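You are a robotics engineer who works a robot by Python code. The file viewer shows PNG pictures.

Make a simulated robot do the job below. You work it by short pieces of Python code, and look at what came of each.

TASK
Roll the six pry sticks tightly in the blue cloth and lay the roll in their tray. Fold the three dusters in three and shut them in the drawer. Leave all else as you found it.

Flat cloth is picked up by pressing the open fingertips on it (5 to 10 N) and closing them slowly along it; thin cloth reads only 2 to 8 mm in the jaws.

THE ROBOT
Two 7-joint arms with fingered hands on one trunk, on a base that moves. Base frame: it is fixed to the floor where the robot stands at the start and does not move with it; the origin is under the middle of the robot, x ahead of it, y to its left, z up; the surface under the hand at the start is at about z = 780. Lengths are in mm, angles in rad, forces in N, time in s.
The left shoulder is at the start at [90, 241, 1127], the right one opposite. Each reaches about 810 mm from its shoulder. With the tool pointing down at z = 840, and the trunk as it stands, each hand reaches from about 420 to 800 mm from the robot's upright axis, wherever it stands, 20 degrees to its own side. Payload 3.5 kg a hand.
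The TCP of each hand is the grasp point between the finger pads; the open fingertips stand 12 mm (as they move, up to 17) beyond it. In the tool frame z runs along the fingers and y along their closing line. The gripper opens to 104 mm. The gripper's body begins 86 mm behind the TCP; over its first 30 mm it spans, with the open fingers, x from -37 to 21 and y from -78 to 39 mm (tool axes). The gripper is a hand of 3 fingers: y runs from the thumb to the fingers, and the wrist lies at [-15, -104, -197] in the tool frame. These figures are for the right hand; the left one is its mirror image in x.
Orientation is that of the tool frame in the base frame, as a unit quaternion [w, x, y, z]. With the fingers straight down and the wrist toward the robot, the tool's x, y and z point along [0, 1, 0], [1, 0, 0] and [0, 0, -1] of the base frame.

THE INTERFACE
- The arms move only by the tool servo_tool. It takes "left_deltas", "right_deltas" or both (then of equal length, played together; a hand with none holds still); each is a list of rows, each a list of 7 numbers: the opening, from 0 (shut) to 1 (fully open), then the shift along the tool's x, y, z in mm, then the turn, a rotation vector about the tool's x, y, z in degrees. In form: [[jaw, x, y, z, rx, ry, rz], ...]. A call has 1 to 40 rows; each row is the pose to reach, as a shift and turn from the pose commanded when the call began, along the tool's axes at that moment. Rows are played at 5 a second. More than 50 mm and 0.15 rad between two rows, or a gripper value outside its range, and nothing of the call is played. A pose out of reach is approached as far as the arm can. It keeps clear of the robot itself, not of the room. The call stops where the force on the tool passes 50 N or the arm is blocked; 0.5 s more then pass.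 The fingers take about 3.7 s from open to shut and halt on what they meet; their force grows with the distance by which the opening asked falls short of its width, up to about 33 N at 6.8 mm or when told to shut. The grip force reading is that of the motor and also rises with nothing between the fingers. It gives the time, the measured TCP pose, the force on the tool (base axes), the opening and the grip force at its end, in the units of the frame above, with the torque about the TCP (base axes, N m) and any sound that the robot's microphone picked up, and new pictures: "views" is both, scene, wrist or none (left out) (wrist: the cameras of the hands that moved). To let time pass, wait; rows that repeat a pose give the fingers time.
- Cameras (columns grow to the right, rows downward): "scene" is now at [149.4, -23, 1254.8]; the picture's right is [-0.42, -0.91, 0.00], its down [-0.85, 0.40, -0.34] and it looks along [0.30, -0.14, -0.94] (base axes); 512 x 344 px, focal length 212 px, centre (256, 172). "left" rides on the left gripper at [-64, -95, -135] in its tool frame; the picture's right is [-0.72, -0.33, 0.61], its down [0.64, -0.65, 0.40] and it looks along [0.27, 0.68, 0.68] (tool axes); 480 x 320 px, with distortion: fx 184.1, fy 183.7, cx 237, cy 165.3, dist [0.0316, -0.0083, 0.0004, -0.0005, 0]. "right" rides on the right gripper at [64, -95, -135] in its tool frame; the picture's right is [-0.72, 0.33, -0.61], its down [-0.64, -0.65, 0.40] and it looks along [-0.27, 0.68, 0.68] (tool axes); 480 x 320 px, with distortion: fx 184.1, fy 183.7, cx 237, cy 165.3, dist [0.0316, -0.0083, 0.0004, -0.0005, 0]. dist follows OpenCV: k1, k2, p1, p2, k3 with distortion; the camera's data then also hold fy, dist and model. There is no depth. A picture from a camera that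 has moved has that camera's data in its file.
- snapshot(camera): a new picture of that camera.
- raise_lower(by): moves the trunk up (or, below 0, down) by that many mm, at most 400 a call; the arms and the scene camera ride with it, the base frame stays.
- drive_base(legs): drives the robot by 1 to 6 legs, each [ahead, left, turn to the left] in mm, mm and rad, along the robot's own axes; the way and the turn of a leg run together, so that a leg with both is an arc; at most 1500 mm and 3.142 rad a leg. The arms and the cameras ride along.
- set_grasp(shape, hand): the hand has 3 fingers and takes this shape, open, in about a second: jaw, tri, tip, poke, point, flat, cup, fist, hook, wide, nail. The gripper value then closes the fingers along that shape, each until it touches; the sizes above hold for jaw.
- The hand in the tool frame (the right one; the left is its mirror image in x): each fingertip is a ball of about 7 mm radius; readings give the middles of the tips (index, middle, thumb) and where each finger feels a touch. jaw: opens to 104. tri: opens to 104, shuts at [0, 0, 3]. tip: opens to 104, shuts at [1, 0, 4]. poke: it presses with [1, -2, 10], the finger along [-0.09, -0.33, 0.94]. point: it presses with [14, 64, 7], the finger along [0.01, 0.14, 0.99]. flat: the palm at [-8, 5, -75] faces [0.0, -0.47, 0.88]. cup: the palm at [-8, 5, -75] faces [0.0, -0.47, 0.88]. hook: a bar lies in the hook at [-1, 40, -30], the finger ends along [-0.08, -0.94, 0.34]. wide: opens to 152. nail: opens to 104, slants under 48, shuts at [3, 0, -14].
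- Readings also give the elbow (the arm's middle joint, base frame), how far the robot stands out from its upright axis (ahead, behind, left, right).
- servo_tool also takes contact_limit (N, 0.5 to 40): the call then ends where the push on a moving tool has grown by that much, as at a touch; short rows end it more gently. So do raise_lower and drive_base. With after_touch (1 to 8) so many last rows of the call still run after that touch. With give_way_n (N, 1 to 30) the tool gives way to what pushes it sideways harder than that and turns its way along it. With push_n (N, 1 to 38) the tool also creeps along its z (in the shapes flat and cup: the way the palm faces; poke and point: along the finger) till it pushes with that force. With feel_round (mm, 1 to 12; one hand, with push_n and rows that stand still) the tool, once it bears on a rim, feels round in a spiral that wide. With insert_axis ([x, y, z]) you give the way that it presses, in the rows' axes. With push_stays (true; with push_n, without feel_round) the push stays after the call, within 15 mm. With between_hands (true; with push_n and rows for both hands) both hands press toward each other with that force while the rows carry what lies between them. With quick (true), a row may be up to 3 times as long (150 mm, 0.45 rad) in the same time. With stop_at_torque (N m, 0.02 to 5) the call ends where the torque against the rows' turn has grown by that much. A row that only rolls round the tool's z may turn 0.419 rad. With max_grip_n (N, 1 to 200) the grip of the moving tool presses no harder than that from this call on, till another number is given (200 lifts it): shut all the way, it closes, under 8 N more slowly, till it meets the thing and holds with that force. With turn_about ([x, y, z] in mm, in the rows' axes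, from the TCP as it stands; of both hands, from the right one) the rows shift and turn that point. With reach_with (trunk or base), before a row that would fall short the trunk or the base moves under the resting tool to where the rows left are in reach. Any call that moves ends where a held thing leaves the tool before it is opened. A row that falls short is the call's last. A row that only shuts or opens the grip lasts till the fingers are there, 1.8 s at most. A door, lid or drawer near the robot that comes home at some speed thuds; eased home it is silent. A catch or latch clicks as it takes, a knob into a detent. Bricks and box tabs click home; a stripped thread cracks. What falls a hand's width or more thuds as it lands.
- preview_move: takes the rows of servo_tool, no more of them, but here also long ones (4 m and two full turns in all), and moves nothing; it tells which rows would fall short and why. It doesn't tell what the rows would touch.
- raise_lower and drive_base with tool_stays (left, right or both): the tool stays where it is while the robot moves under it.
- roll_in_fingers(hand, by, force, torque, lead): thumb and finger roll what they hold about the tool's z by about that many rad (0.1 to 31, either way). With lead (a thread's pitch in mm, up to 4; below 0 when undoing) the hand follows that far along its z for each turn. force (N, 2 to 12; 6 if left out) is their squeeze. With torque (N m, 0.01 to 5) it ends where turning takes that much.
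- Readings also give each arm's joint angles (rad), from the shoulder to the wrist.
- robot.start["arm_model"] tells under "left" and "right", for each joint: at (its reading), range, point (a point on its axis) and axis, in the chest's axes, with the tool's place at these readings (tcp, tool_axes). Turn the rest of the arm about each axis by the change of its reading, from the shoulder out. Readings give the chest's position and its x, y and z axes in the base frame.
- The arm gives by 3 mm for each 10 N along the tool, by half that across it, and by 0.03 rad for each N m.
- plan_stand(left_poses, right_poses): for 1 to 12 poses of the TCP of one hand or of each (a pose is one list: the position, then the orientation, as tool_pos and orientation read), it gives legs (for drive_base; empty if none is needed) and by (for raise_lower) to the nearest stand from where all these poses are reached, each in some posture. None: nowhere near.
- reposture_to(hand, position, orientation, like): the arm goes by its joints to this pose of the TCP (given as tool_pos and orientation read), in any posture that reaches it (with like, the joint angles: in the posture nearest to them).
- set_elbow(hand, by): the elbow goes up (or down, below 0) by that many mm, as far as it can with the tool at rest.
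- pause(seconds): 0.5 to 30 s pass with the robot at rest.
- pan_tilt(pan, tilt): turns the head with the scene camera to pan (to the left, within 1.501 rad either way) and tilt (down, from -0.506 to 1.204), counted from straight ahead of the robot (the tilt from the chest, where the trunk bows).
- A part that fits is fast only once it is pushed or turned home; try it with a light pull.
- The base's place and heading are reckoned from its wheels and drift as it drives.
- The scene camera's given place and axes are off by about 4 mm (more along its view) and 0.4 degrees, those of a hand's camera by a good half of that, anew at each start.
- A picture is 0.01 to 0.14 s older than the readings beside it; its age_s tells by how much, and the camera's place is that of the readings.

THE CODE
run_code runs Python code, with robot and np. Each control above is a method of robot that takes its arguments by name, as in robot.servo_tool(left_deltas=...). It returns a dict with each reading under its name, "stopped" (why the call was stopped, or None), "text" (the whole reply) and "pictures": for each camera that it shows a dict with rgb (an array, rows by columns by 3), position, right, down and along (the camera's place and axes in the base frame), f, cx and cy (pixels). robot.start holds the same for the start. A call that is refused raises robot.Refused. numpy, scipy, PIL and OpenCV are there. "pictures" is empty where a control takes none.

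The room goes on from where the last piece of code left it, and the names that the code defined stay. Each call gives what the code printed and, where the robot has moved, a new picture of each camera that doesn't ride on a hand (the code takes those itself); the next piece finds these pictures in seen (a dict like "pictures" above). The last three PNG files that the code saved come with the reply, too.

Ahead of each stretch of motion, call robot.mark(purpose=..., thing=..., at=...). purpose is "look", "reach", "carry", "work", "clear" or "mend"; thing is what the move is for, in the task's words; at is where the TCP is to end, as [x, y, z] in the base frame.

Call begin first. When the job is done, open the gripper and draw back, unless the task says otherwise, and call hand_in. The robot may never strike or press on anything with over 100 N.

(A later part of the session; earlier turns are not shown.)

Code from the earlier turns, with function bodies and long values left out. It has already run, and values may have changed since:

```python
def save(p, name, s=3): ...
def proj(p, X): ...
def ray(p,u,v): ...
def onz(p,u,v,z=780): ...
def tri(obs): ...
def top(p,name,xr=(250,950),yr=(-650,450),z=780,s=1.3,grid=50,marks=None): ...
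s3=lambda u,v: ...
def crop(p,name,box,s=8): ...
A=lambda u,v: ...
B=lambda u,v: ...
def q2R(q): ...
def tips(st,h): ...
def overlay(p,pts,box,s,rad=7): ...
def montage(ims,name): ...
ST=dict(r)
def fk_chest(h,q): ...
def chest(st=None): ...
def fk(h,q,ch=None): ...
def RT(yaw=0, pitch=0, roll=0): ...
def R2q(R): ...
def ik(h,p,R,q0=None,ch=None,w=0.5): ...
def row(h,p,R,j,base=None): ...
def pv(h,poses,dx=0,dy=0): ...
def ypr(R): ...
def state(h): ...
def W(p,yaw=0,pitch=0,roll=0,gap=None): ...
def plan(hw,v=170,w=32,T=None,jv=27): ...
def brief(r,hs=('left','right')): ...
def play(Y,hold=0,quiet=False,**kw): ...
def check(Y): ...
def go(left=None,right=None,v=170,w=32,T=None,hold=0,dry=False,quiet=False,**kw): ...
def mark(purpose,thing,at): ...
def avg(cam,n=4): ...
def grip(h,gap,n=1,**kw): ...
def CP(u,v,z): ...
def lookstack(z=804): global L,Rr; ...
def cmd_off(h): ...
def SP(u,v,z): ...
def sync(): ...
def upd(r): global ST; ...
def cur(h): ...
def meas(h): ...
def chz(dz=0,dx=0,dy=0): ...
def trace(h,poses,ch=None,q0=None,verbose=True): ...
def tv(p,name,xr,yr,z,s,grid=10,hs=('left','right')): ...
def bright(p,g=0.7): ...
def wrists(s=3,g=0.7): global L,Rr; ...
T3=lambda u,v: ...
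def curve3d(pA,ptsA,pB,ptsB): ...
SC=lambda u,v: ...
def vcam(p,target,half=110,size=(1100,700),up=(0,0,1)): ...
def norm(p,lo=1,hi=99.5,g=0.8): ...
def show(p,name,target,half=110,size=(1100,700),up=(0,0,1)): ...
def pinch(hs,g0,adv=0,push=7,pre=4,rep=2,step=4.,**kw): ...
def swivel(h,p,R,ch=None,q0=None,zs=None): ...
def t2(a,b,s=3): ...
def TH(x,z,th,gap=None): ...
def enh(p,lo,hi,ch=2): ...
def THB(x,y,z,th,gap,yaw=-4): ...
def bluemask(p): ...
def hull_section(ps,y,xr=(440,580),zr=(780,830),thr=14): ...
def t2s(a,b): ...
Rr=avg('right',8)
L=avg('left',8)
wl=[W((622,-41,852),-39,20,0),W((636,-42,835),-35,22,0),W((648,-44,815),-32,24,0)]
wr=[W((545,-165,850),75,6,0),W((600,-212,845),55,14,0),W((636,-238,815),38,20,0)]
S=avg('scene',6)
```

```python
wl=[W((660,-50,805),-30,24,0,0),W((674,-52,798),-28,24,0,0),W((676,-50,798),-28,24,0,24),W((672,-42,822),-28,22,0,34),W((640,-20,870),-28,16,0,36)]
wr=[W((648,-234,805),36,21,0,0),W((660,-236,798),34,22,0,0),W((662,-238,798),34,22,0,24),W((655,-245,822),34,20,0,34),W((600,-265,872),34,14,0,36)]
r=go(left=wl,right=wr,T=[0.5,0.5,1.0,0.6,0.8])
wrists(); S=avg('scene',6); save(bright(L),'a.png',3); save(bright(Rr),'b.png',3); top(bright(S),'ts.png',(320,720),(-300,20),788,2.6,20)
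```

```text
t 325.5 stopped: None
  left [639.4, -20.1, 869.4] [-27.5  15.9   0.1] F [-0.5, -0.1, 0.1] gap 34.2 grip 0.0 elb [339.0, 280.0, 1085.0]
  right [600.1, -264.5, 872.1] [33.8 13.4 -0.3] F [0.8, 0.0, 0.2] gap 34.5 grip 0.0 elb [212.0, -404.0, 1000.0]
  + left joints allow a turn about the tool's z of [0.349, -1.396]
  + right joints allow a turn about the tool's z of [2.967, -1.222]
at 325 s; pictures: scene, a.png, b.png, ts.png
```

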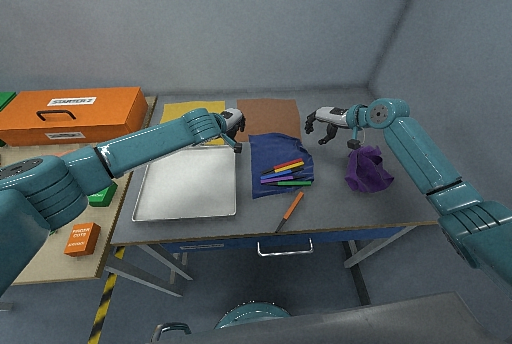

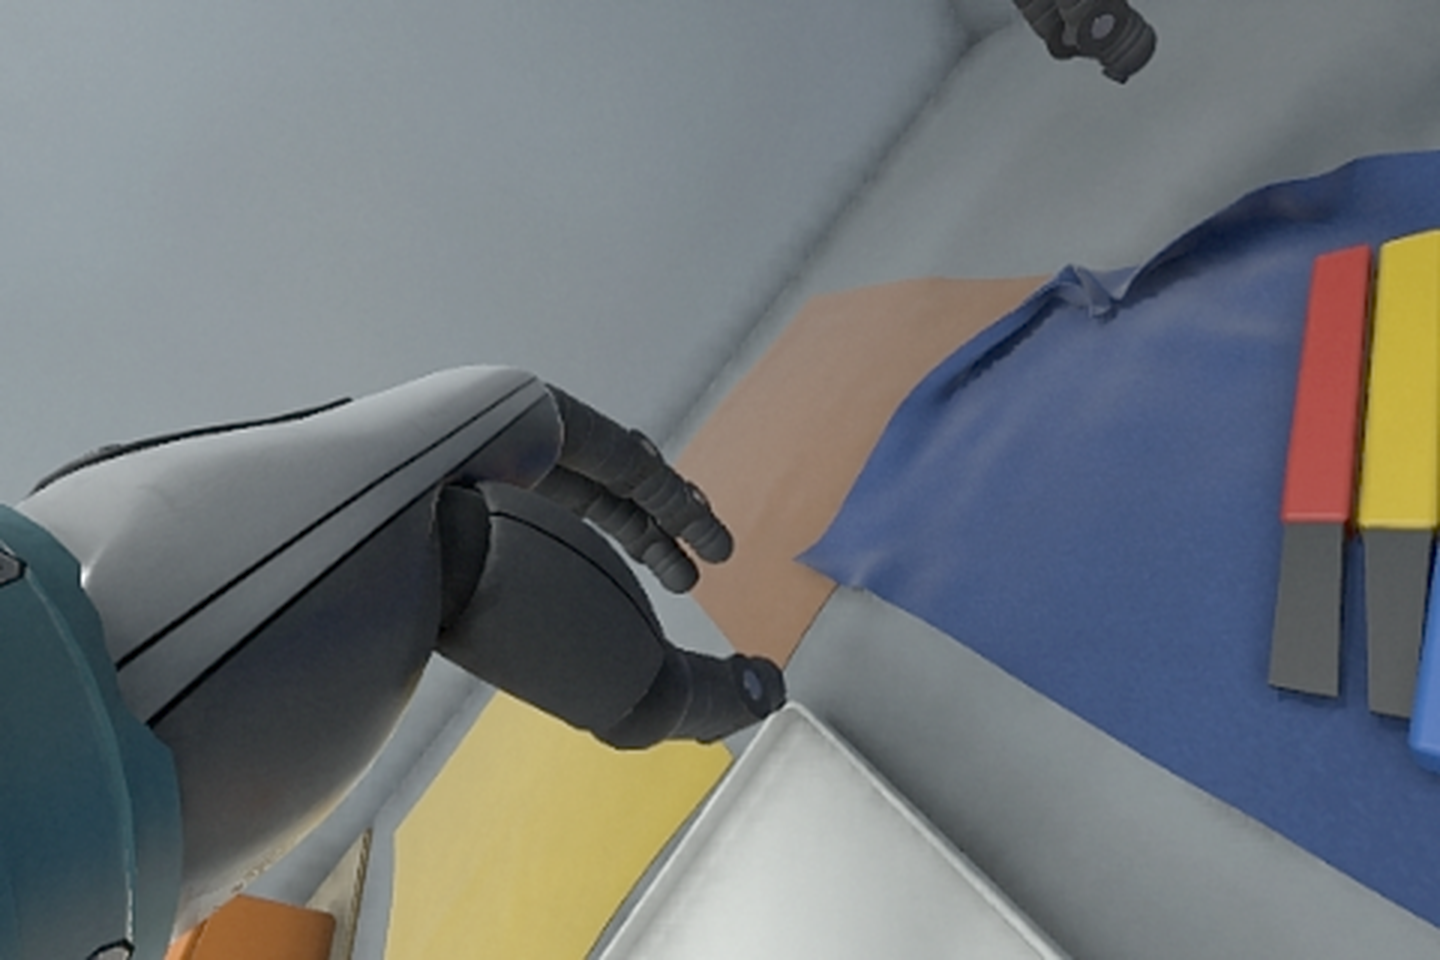

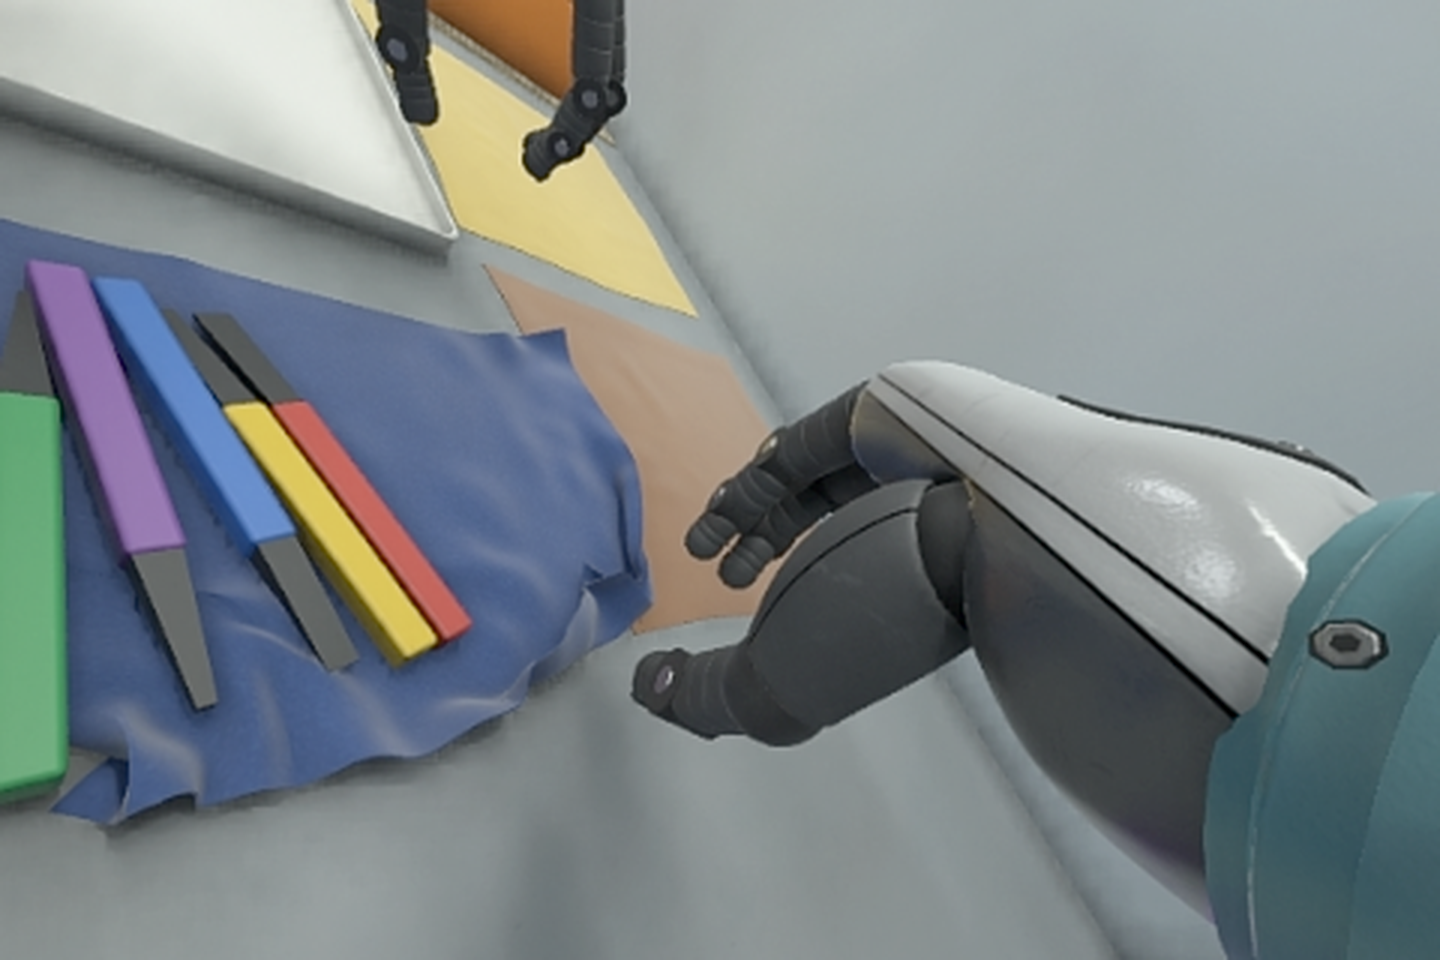

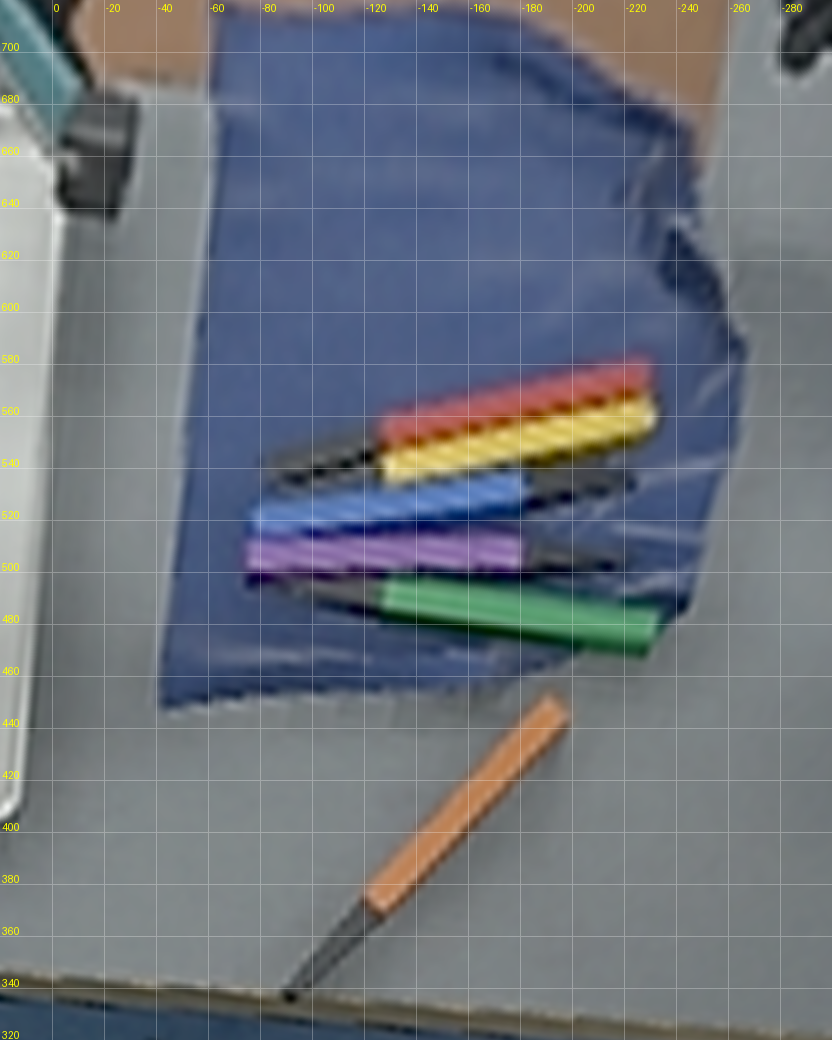

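```python
wl=[W((580,0,895),-50,14,0,40),W((505,10,895),-72,12,0,42),W((480,10,885),-78,12,0,42)]
wr=[W((520,-225,885),40,8,0,36),W((425,-165,865),47,2,0,36),W((403,-150,825),48,1,0,36)]
trace('right',wr+[W((402,-149,793),48,1)])
mark('mend','orange pry stick: put it back on the blue cloth',[402,-149,793])
r=go(left=wl,right=wr); print(r['stands out'])
wrists(); save(bright(L),'a.png',3); save(bright(Rr),'b.png',3); tv(bright(Rr),'tr.png',(330,470),(-230,-60),793,6,hs=('right',))
```

```text
r [ 520 -225  885   40    8    0] err 0.0 margin 0.68 j4 elb [ 179. -425.  997.] q4 1.83 q6 -1.13
   r [ 425 -165  865   47    2    0] err 0.0 margin 0.38 j4 elb [ 149. -423.  981.] q4 2.13 q6 -1.25
   r [ 403 -150  825   48    1    0] err 0.0 margin 0.40 j4 elb [ 129. -414.  968.] q4 2.12 q6 -1.18
   r [ 402 -149  793   48    1    0] err 0.0 margin 0.47 j4 elb [ 120. -409.  962.] q4 2.04 q6 -1.09
t 328.0 stopped: None
  left [480.9, 10.7, 885.3] [-78.2  12.    0.1] F [0.3, 0.1, -0.1] gap 39.0 grip 0.1 elb [324.0, 381.0, 1139.0]
  right [402.8, -150.4, 823.8] [47.9  1.4 -0.3] F [0.9, -0.3, 0.2] gap 34.5 grip 0.0 elb [128.0, -417.0, 970.0]
  + left joints allow a turn about the tool's z of [2.443, 0.0]
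  + right joints allow a turn about the tool's z of [1.745, -3.491]
[520.0, 240.0, 450.0, 490.0]
at 328 s; pictures: scene, a.png, b.png, tr.png
```

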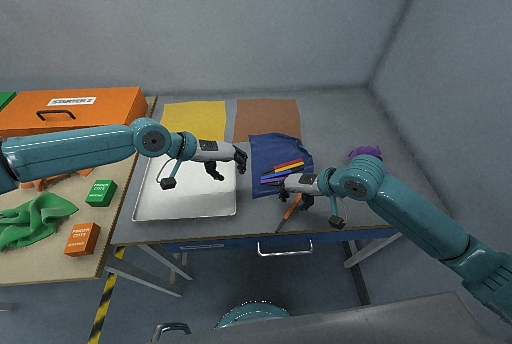

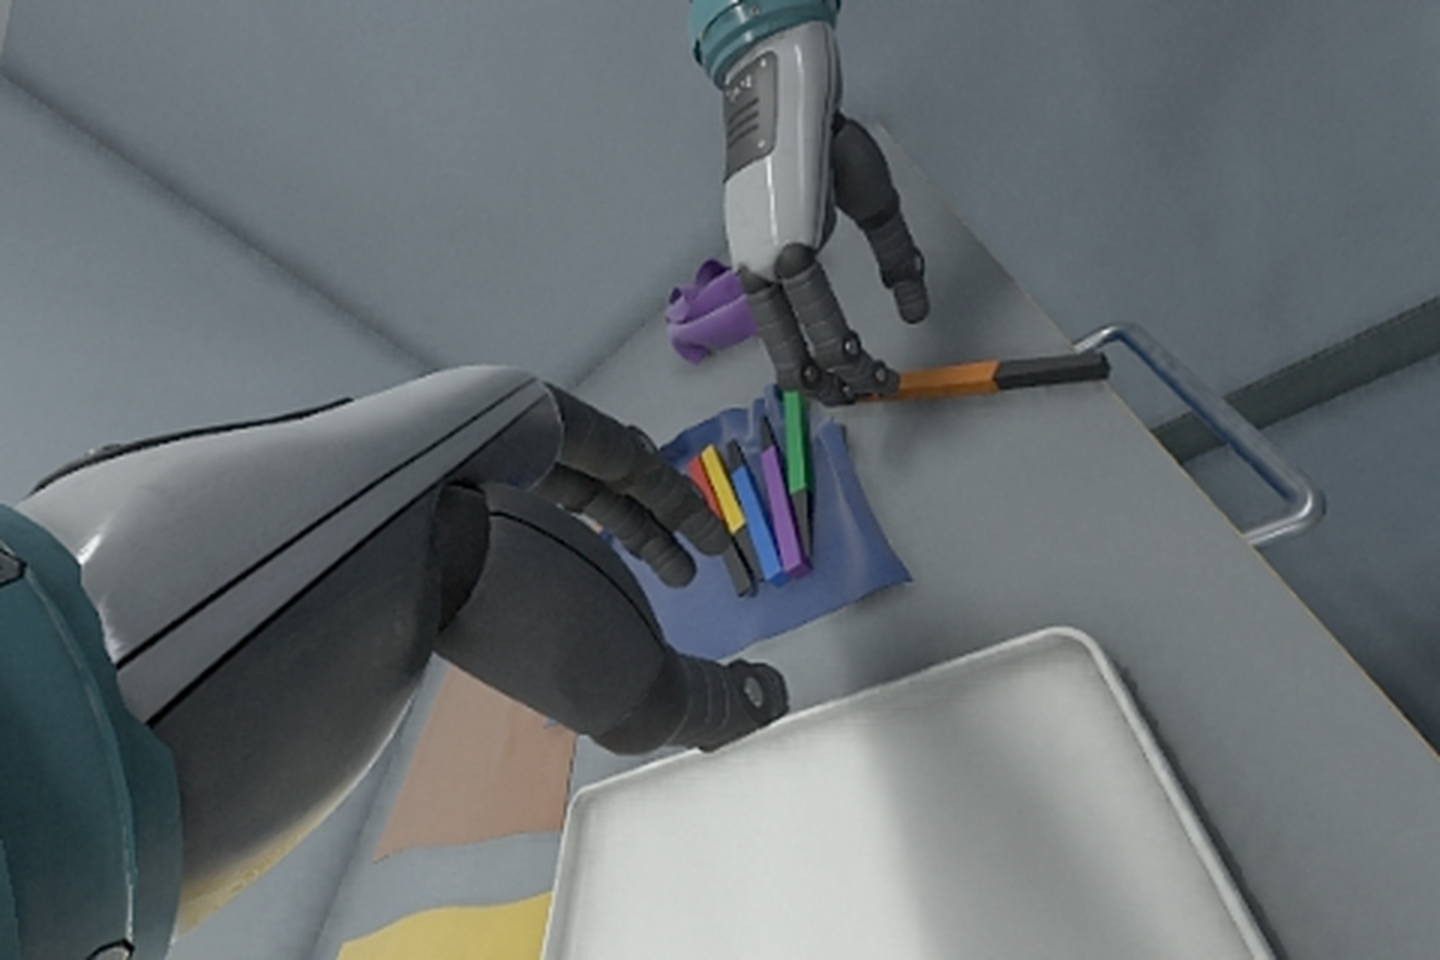

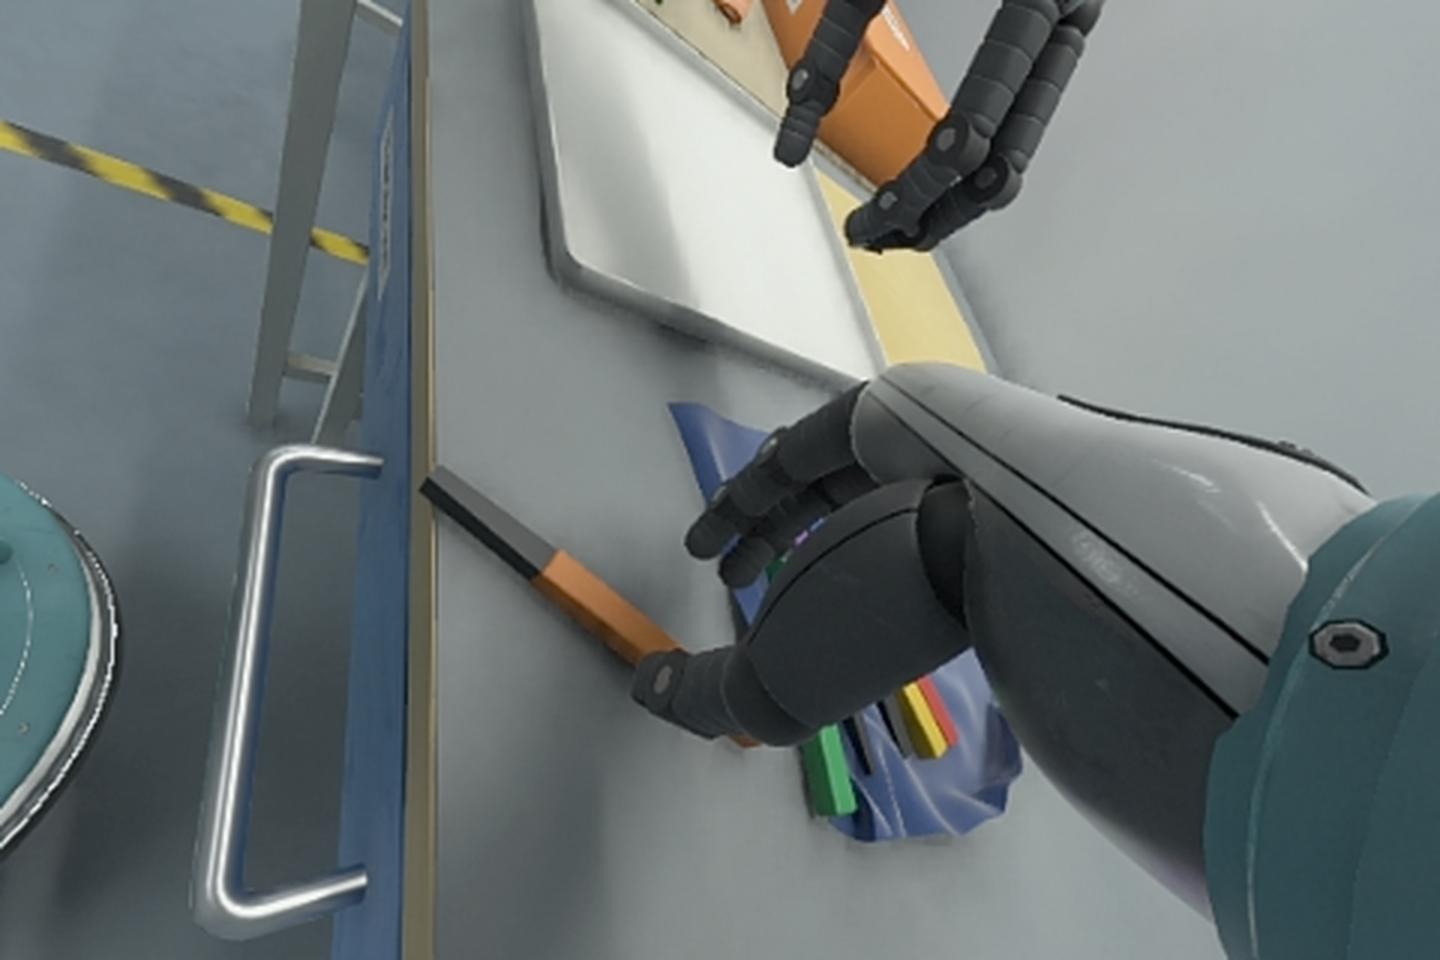

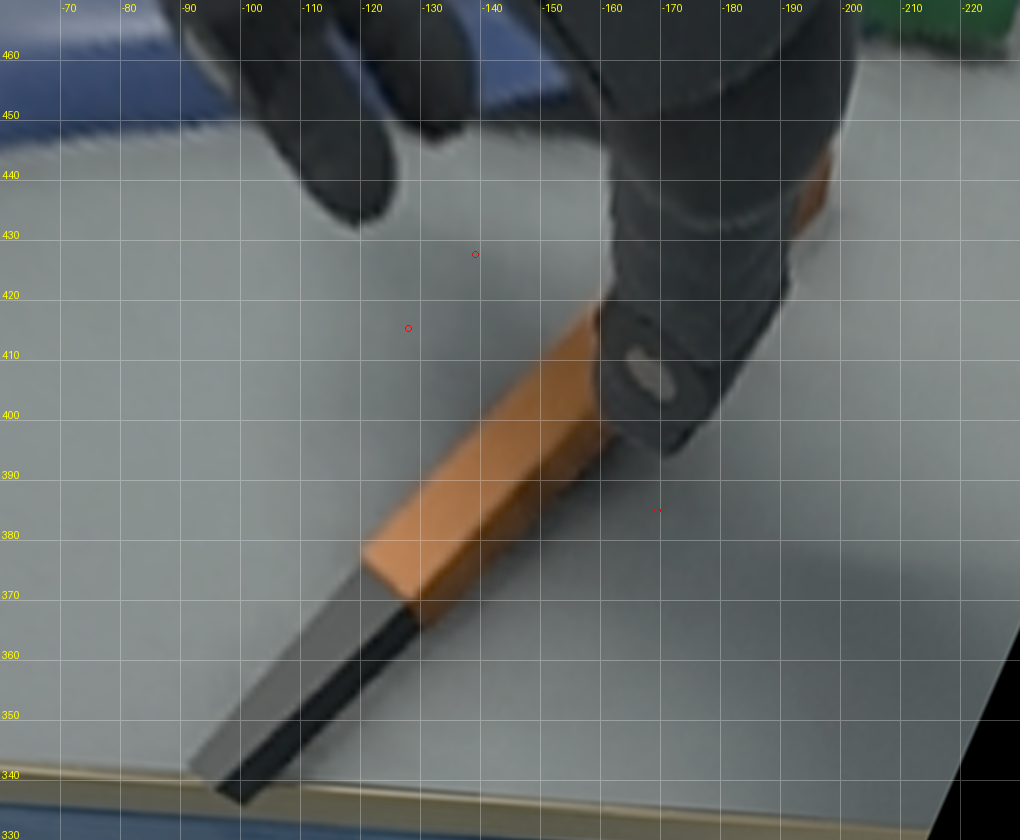

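```python
r=go(right=[W((407.5,-155,800),48,1,0,34),W((408,-155,793.3),48,1,0,26),W((408,-155,793.3),48,1,0,3)],T=[0.6,0.5,0.9],hold=1,max_grip_n=12)
assert 7<r['right_finger_gap']<14
mark('carry','orange pry stick',[597,-171,796])
r=go(right=[W((412,-156,820),46,1,0),W((500,-168,850),28,1,0),W((590,-171,825),12,1,0),W((597,-171,802),11,1,0)],T=[0.5,0.8,0.9,0.5])
wrists(); save(bright(L),'a.png',3); tv(bright(Rr),'tr.png',(470,660),(-280,-50),795,4.6,hs=('right',))
```

```text
t 331.5 stopped: None
  right [407.8, -155.0, 793.7] [48.3  1.2  0.2] F [0.3, 0.1, 0.9] gap 13.2 grip 11.6 elb [125.0, -414.0, 967.0]
  + left_mean force [0.2, 0.21, -0.07]
  + right_mean force [0.49, 0.12, 0.71]
  + right_touch [[4.7, 7.2, 2.8], [-11.7, 7.7, 3.7], [1.0, -5.0, 2.1]]
  + right joints allow a turn about the tool's z of [1.571, -3.491]
t 334.7 stopped: None
  right [597.0, -171.3, 800.8] [11.2  0.8 -0.1] F [0.5, 0.4, -0.1] gap 12.9 grip 11.8 elb [238.0, -314.0, 970.0]
  + right_touch [[6.3, 6.8, 3.0], [-11.6, 7.8, 2.6], [0.4, -5.0, 1.8]]
  + right joints allow a turn about the tool's z of [1.745, -1.222]
at 335 s; pictures: scene, b.png, a.png, tr.png
```

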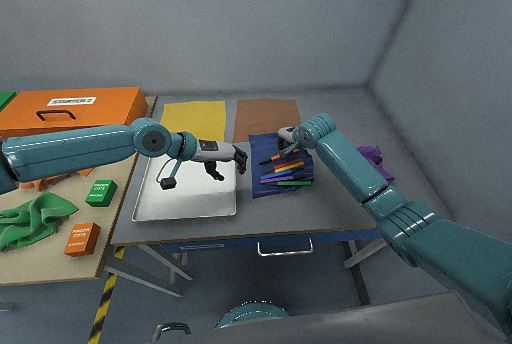

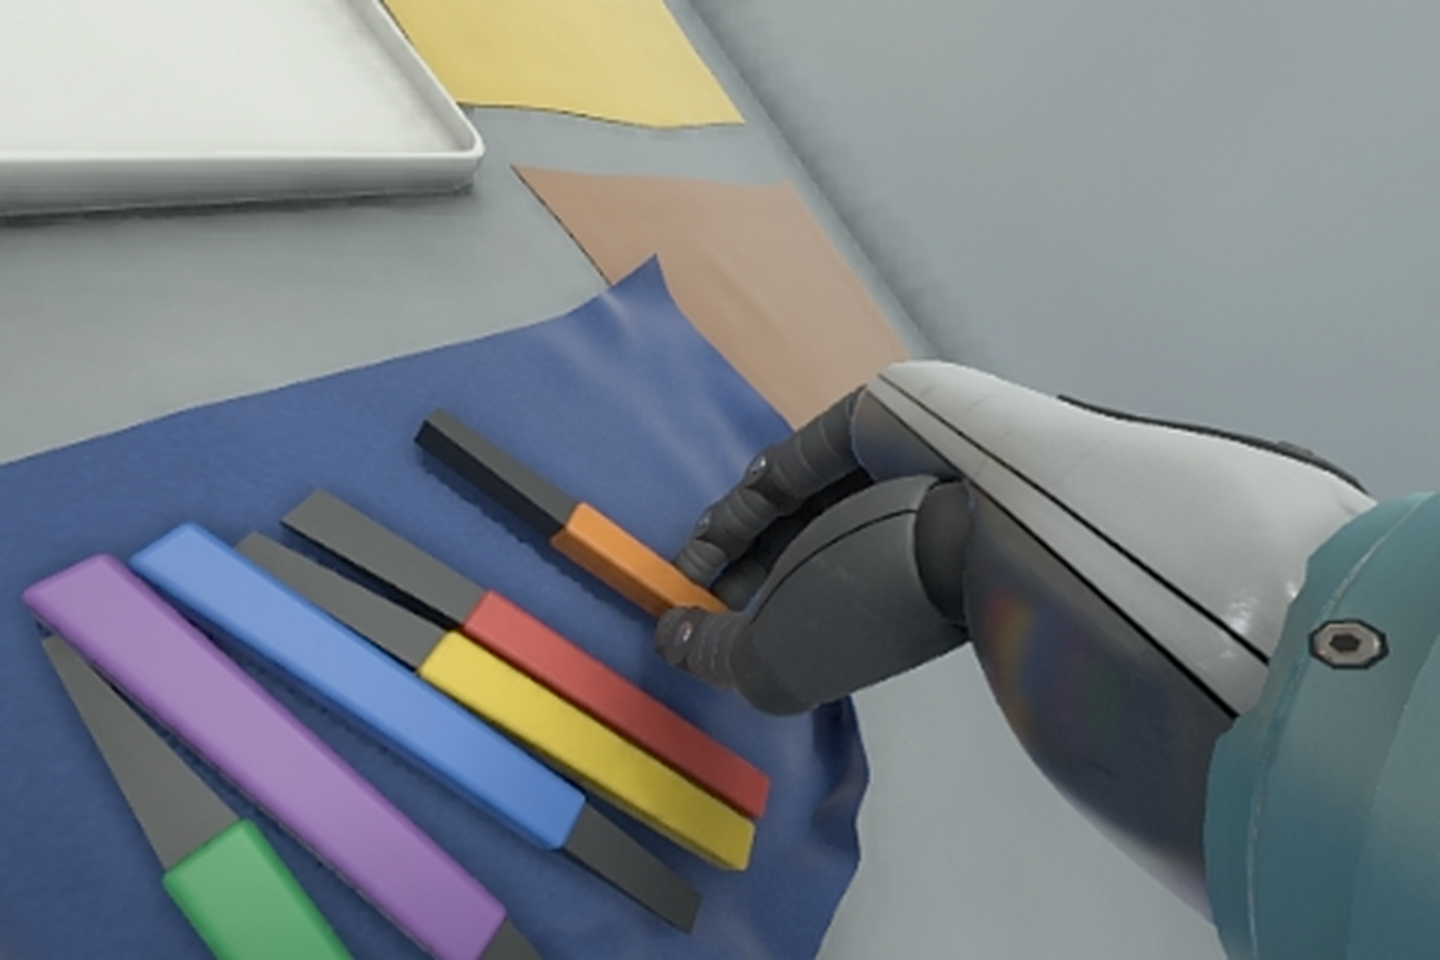

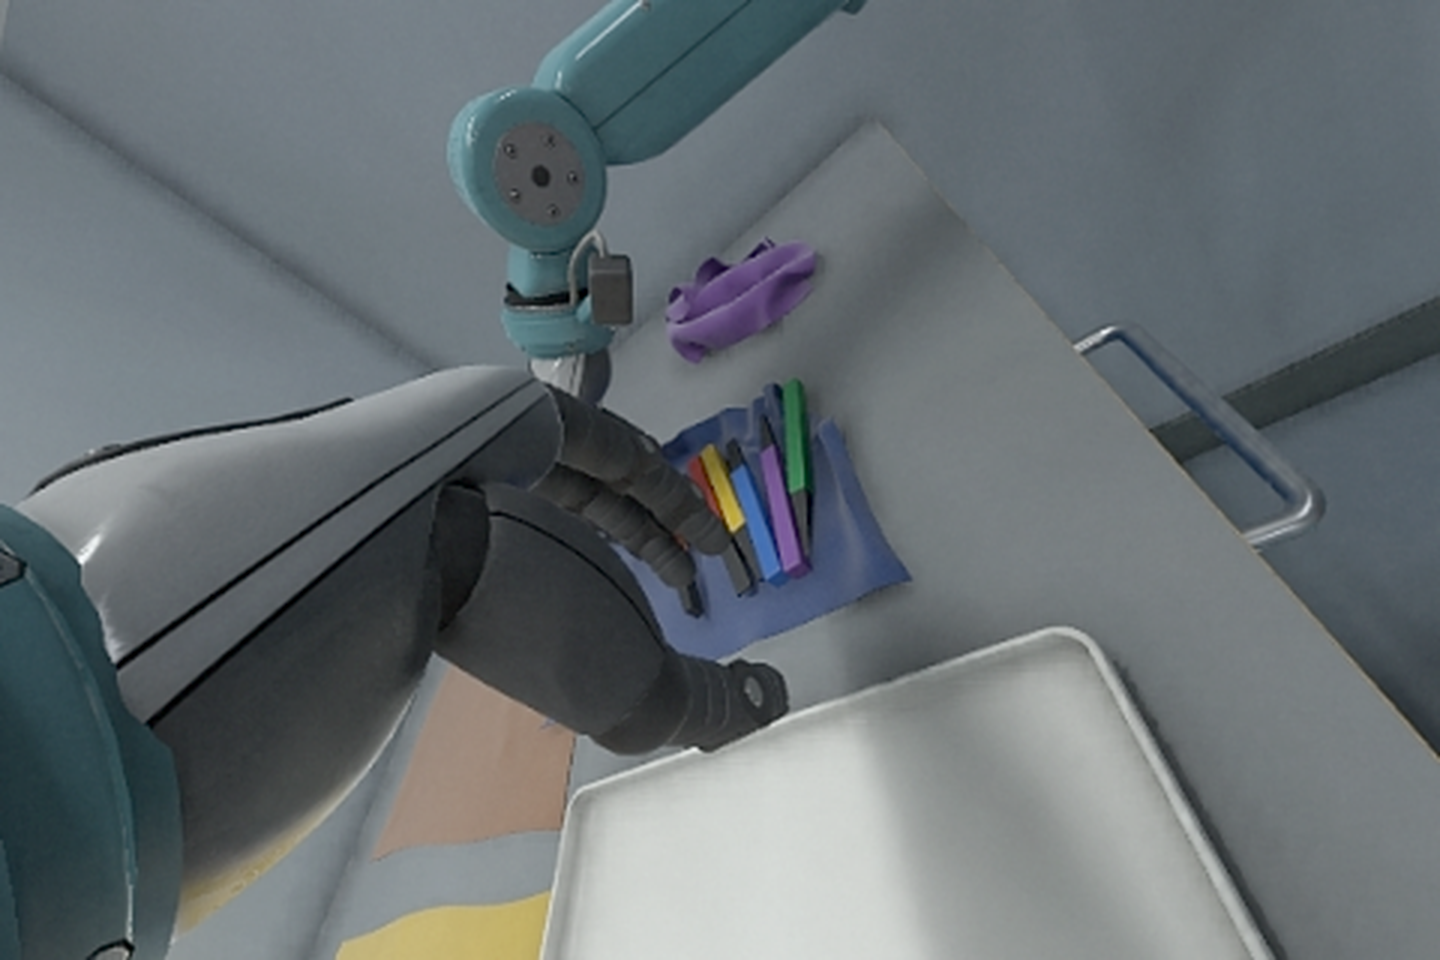

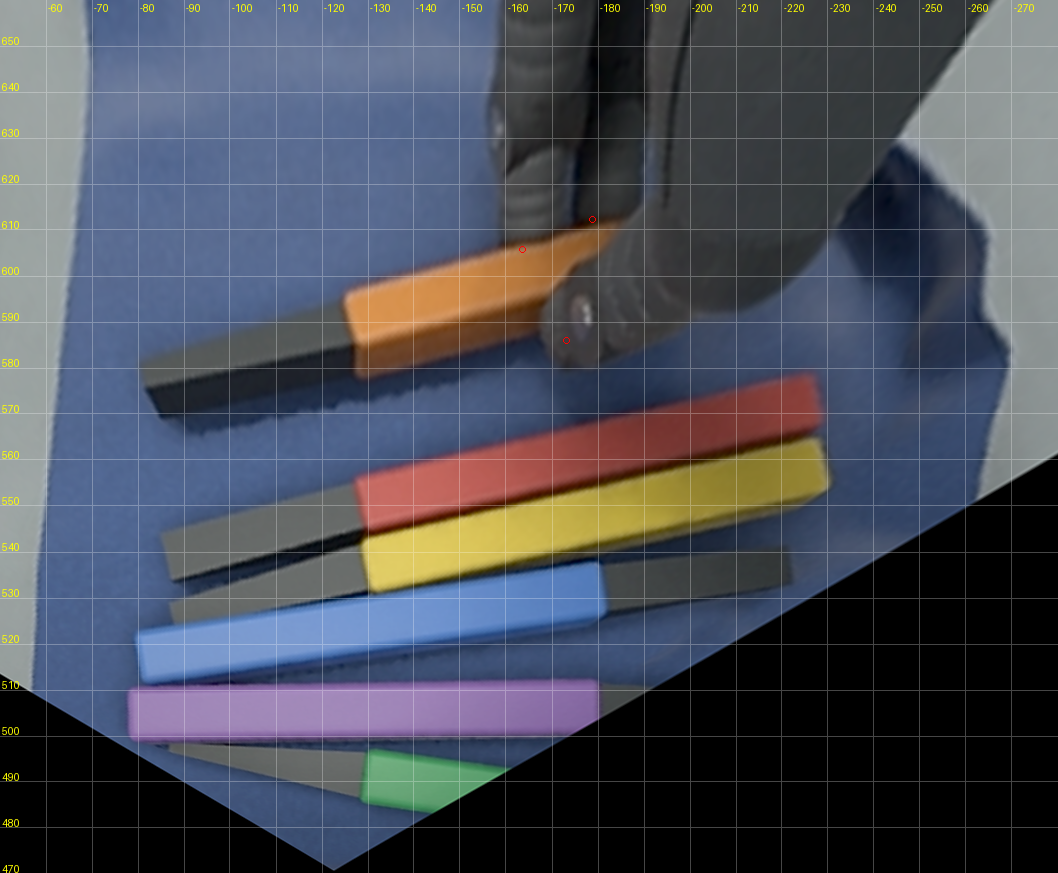

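```python
mark('carry','orange pry stick',[455,-171,796])
r=go(right=[W((585,-171,826),9,1,0),W((500,-171,832),-1,1,0),W((457,-171,815),-6,1,0),W((455,-171,796),-6,1,0)],T=[0.5,0.7,0.6,0.6])
mark('reach','pry sticks: lower row',[546,-172,795])
r=go(right=[W((454,-171,796),-6,1,0,19),W((455,-171,822),-5,1,0,26),W((510,-172,832),4,1,0,40),W((547,-172,816),9,1,0,44)],T=[0.6,0.6,0.6,0.6])
wrists(); tv(bright(Rr),'tr.png',(430,620),(-280,-50),795,4.6,hs=('right',)); print(tips(ST,'right').round(1))
```

```text
t 337.5 stopped: None
  right [454.8, -170.0, 796.9] [-6.   0.8  0. ] F [-0.4, -0.5, 2.0] gap 12.9 grip 11.6 elb [124.0, -328.0, 924.0]
  + right_touch [[6.3, 5.9, 3.1], [-11.2, 12.3, 3.2], [1.6, -5.6, 2.5]]
  + right joints allow a turn about the tool's z of [1.222, -4.014]
t 340.4 stopped: None
  right [546.8, -172.2, 815.7] [ 8.8  1.  -0.3] F [0.2, -0.2, 0.0] gap 43.8 grip 0.0 elb [201.0, -332.0, 953.0]
  + right joints allow a turn about the tool's z of [2.269, -1.92]
[[ 574.8 -161.1  811.9]
 [ 577.8 -178.8  812. ]
 [ 517.2 -176.5  812. ]]
at 340 s; pictures: scene, a.png, b.png, tr.png
```

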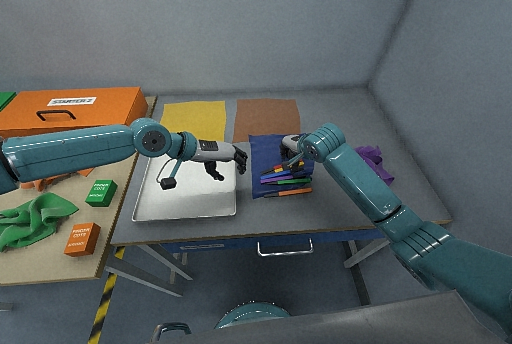

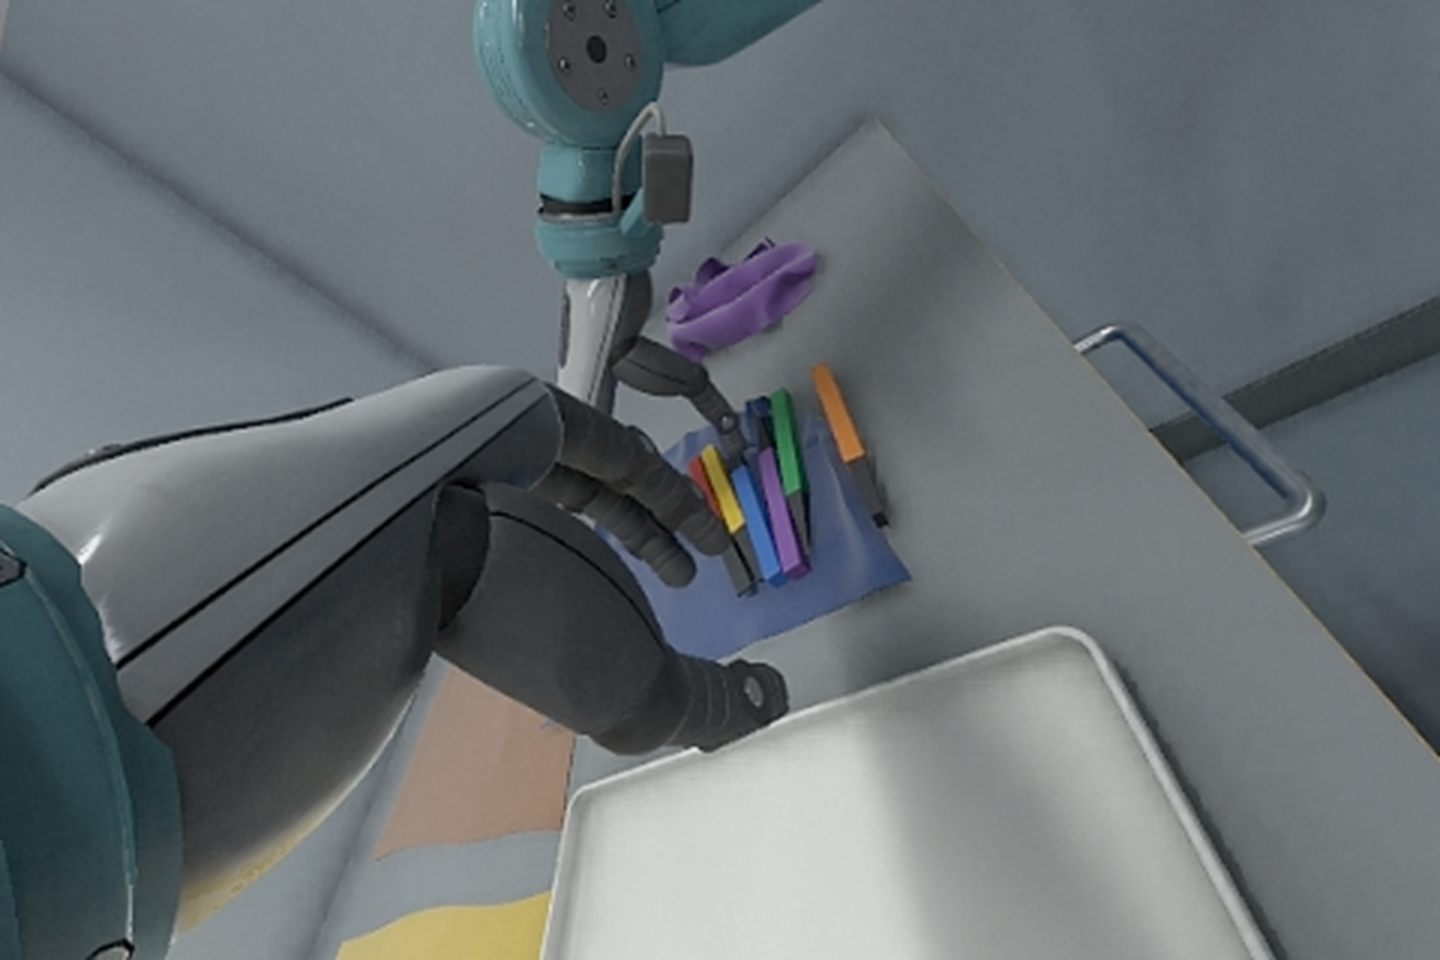

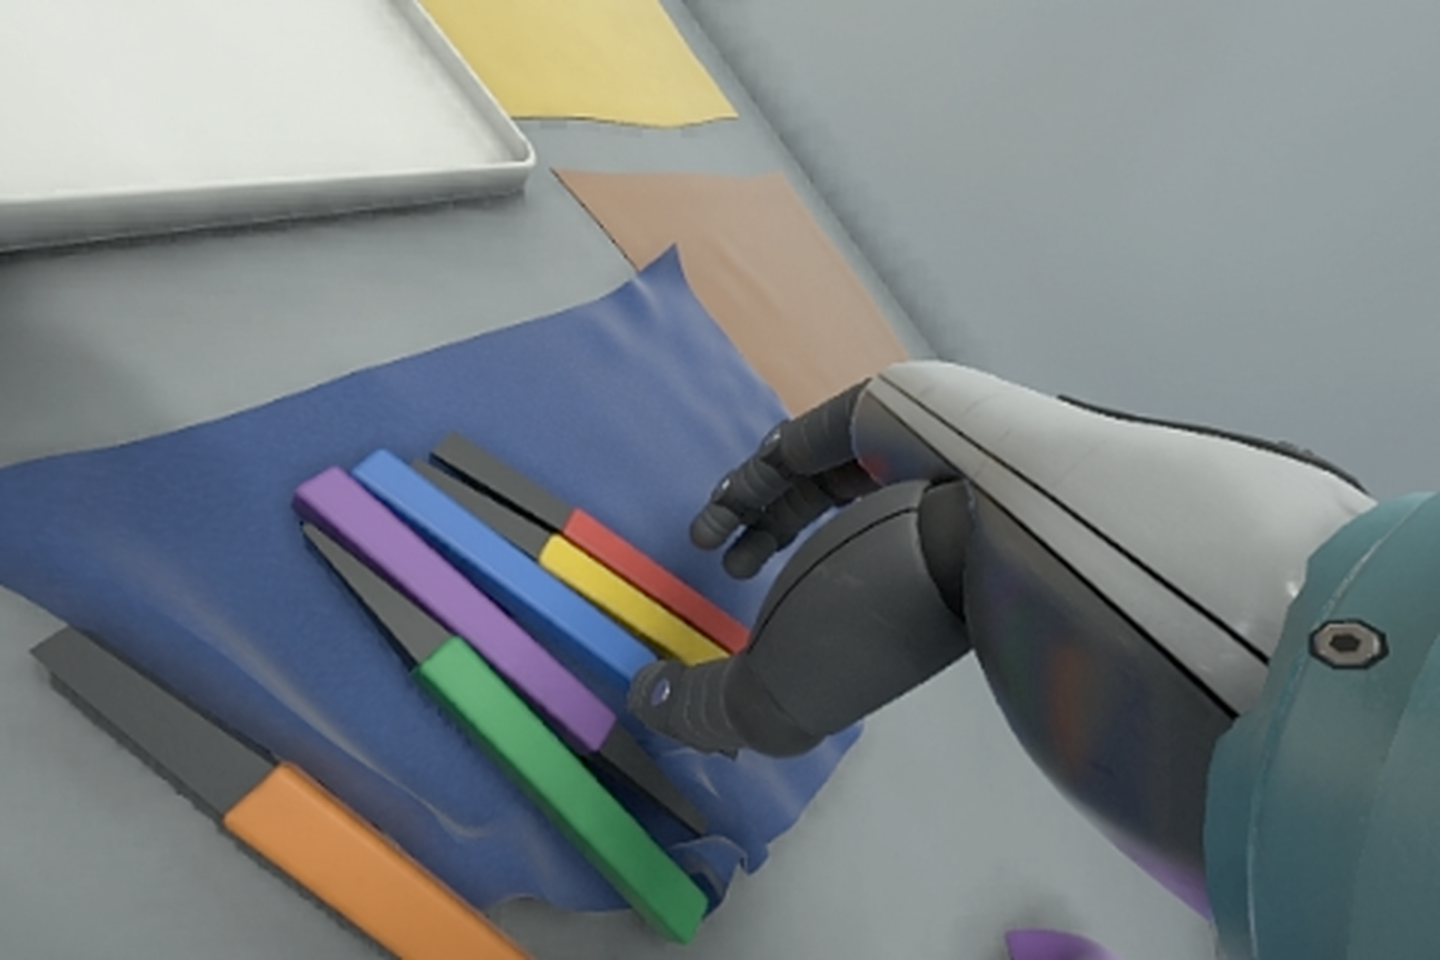

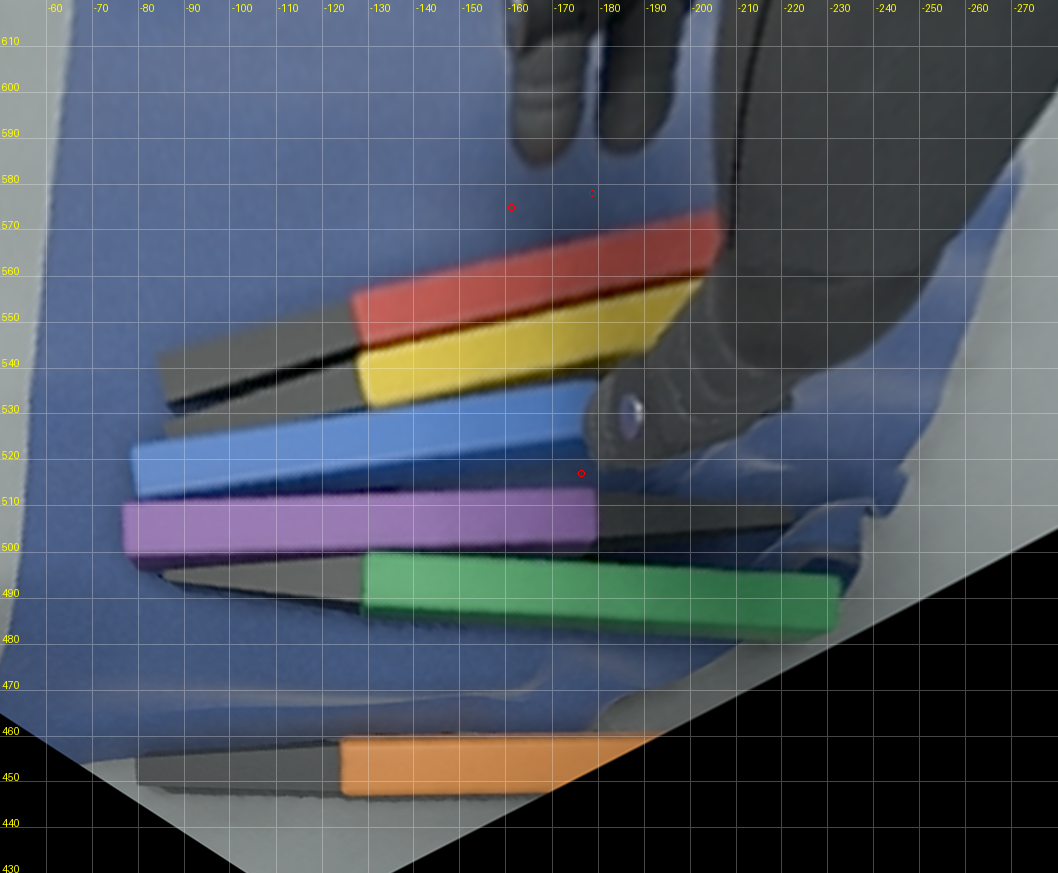

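```python
r=go(right=[W((549.5,-172,806),9,1,0,46),W((550,-172,795),9,1,0,46)],T=[0.4,0.8],contact_limit=3.5)
print(tips(ST,'right').round(1))
if not r['stopped']:
    r=go(right=[W((551.5,-171.5,795),9,1,0,26)],T=[1.0],hold=1,max_grip_n=10)
wrists(); tv(bright(Rr),'tr.png',(430,620),(-280,-50),795,4.6,hs=('right',))
```

```text
t 342.1 stopped: stopped in row 6 (right hand): the force on the tool changed by as much as was asked; the commanded pose now lies on the row's line, as far along as the tool got
  right [550.2, -171.9, 799.6] [9.1 1.1 0.2] F [-0.3, -0.2, 0.4] gap 45.3 grip 0.0 elb [199.0, -330.0, 952.0]
  + right joints allow a turn about the tool's z of [2.094, -1.745]
  + stopped in row 6 (right hand) the force on the tool changed by as much as was asked; the commanded pose now lies on the row's line, as far along as the tool got
[[ 579.  -161.2  796.9]
 [ 581.5 -177.6  796.3]
 [ 519.8 -176.4  795. ]]
at 342 s; pictures: scene, a.png, b.png, tr.png
```

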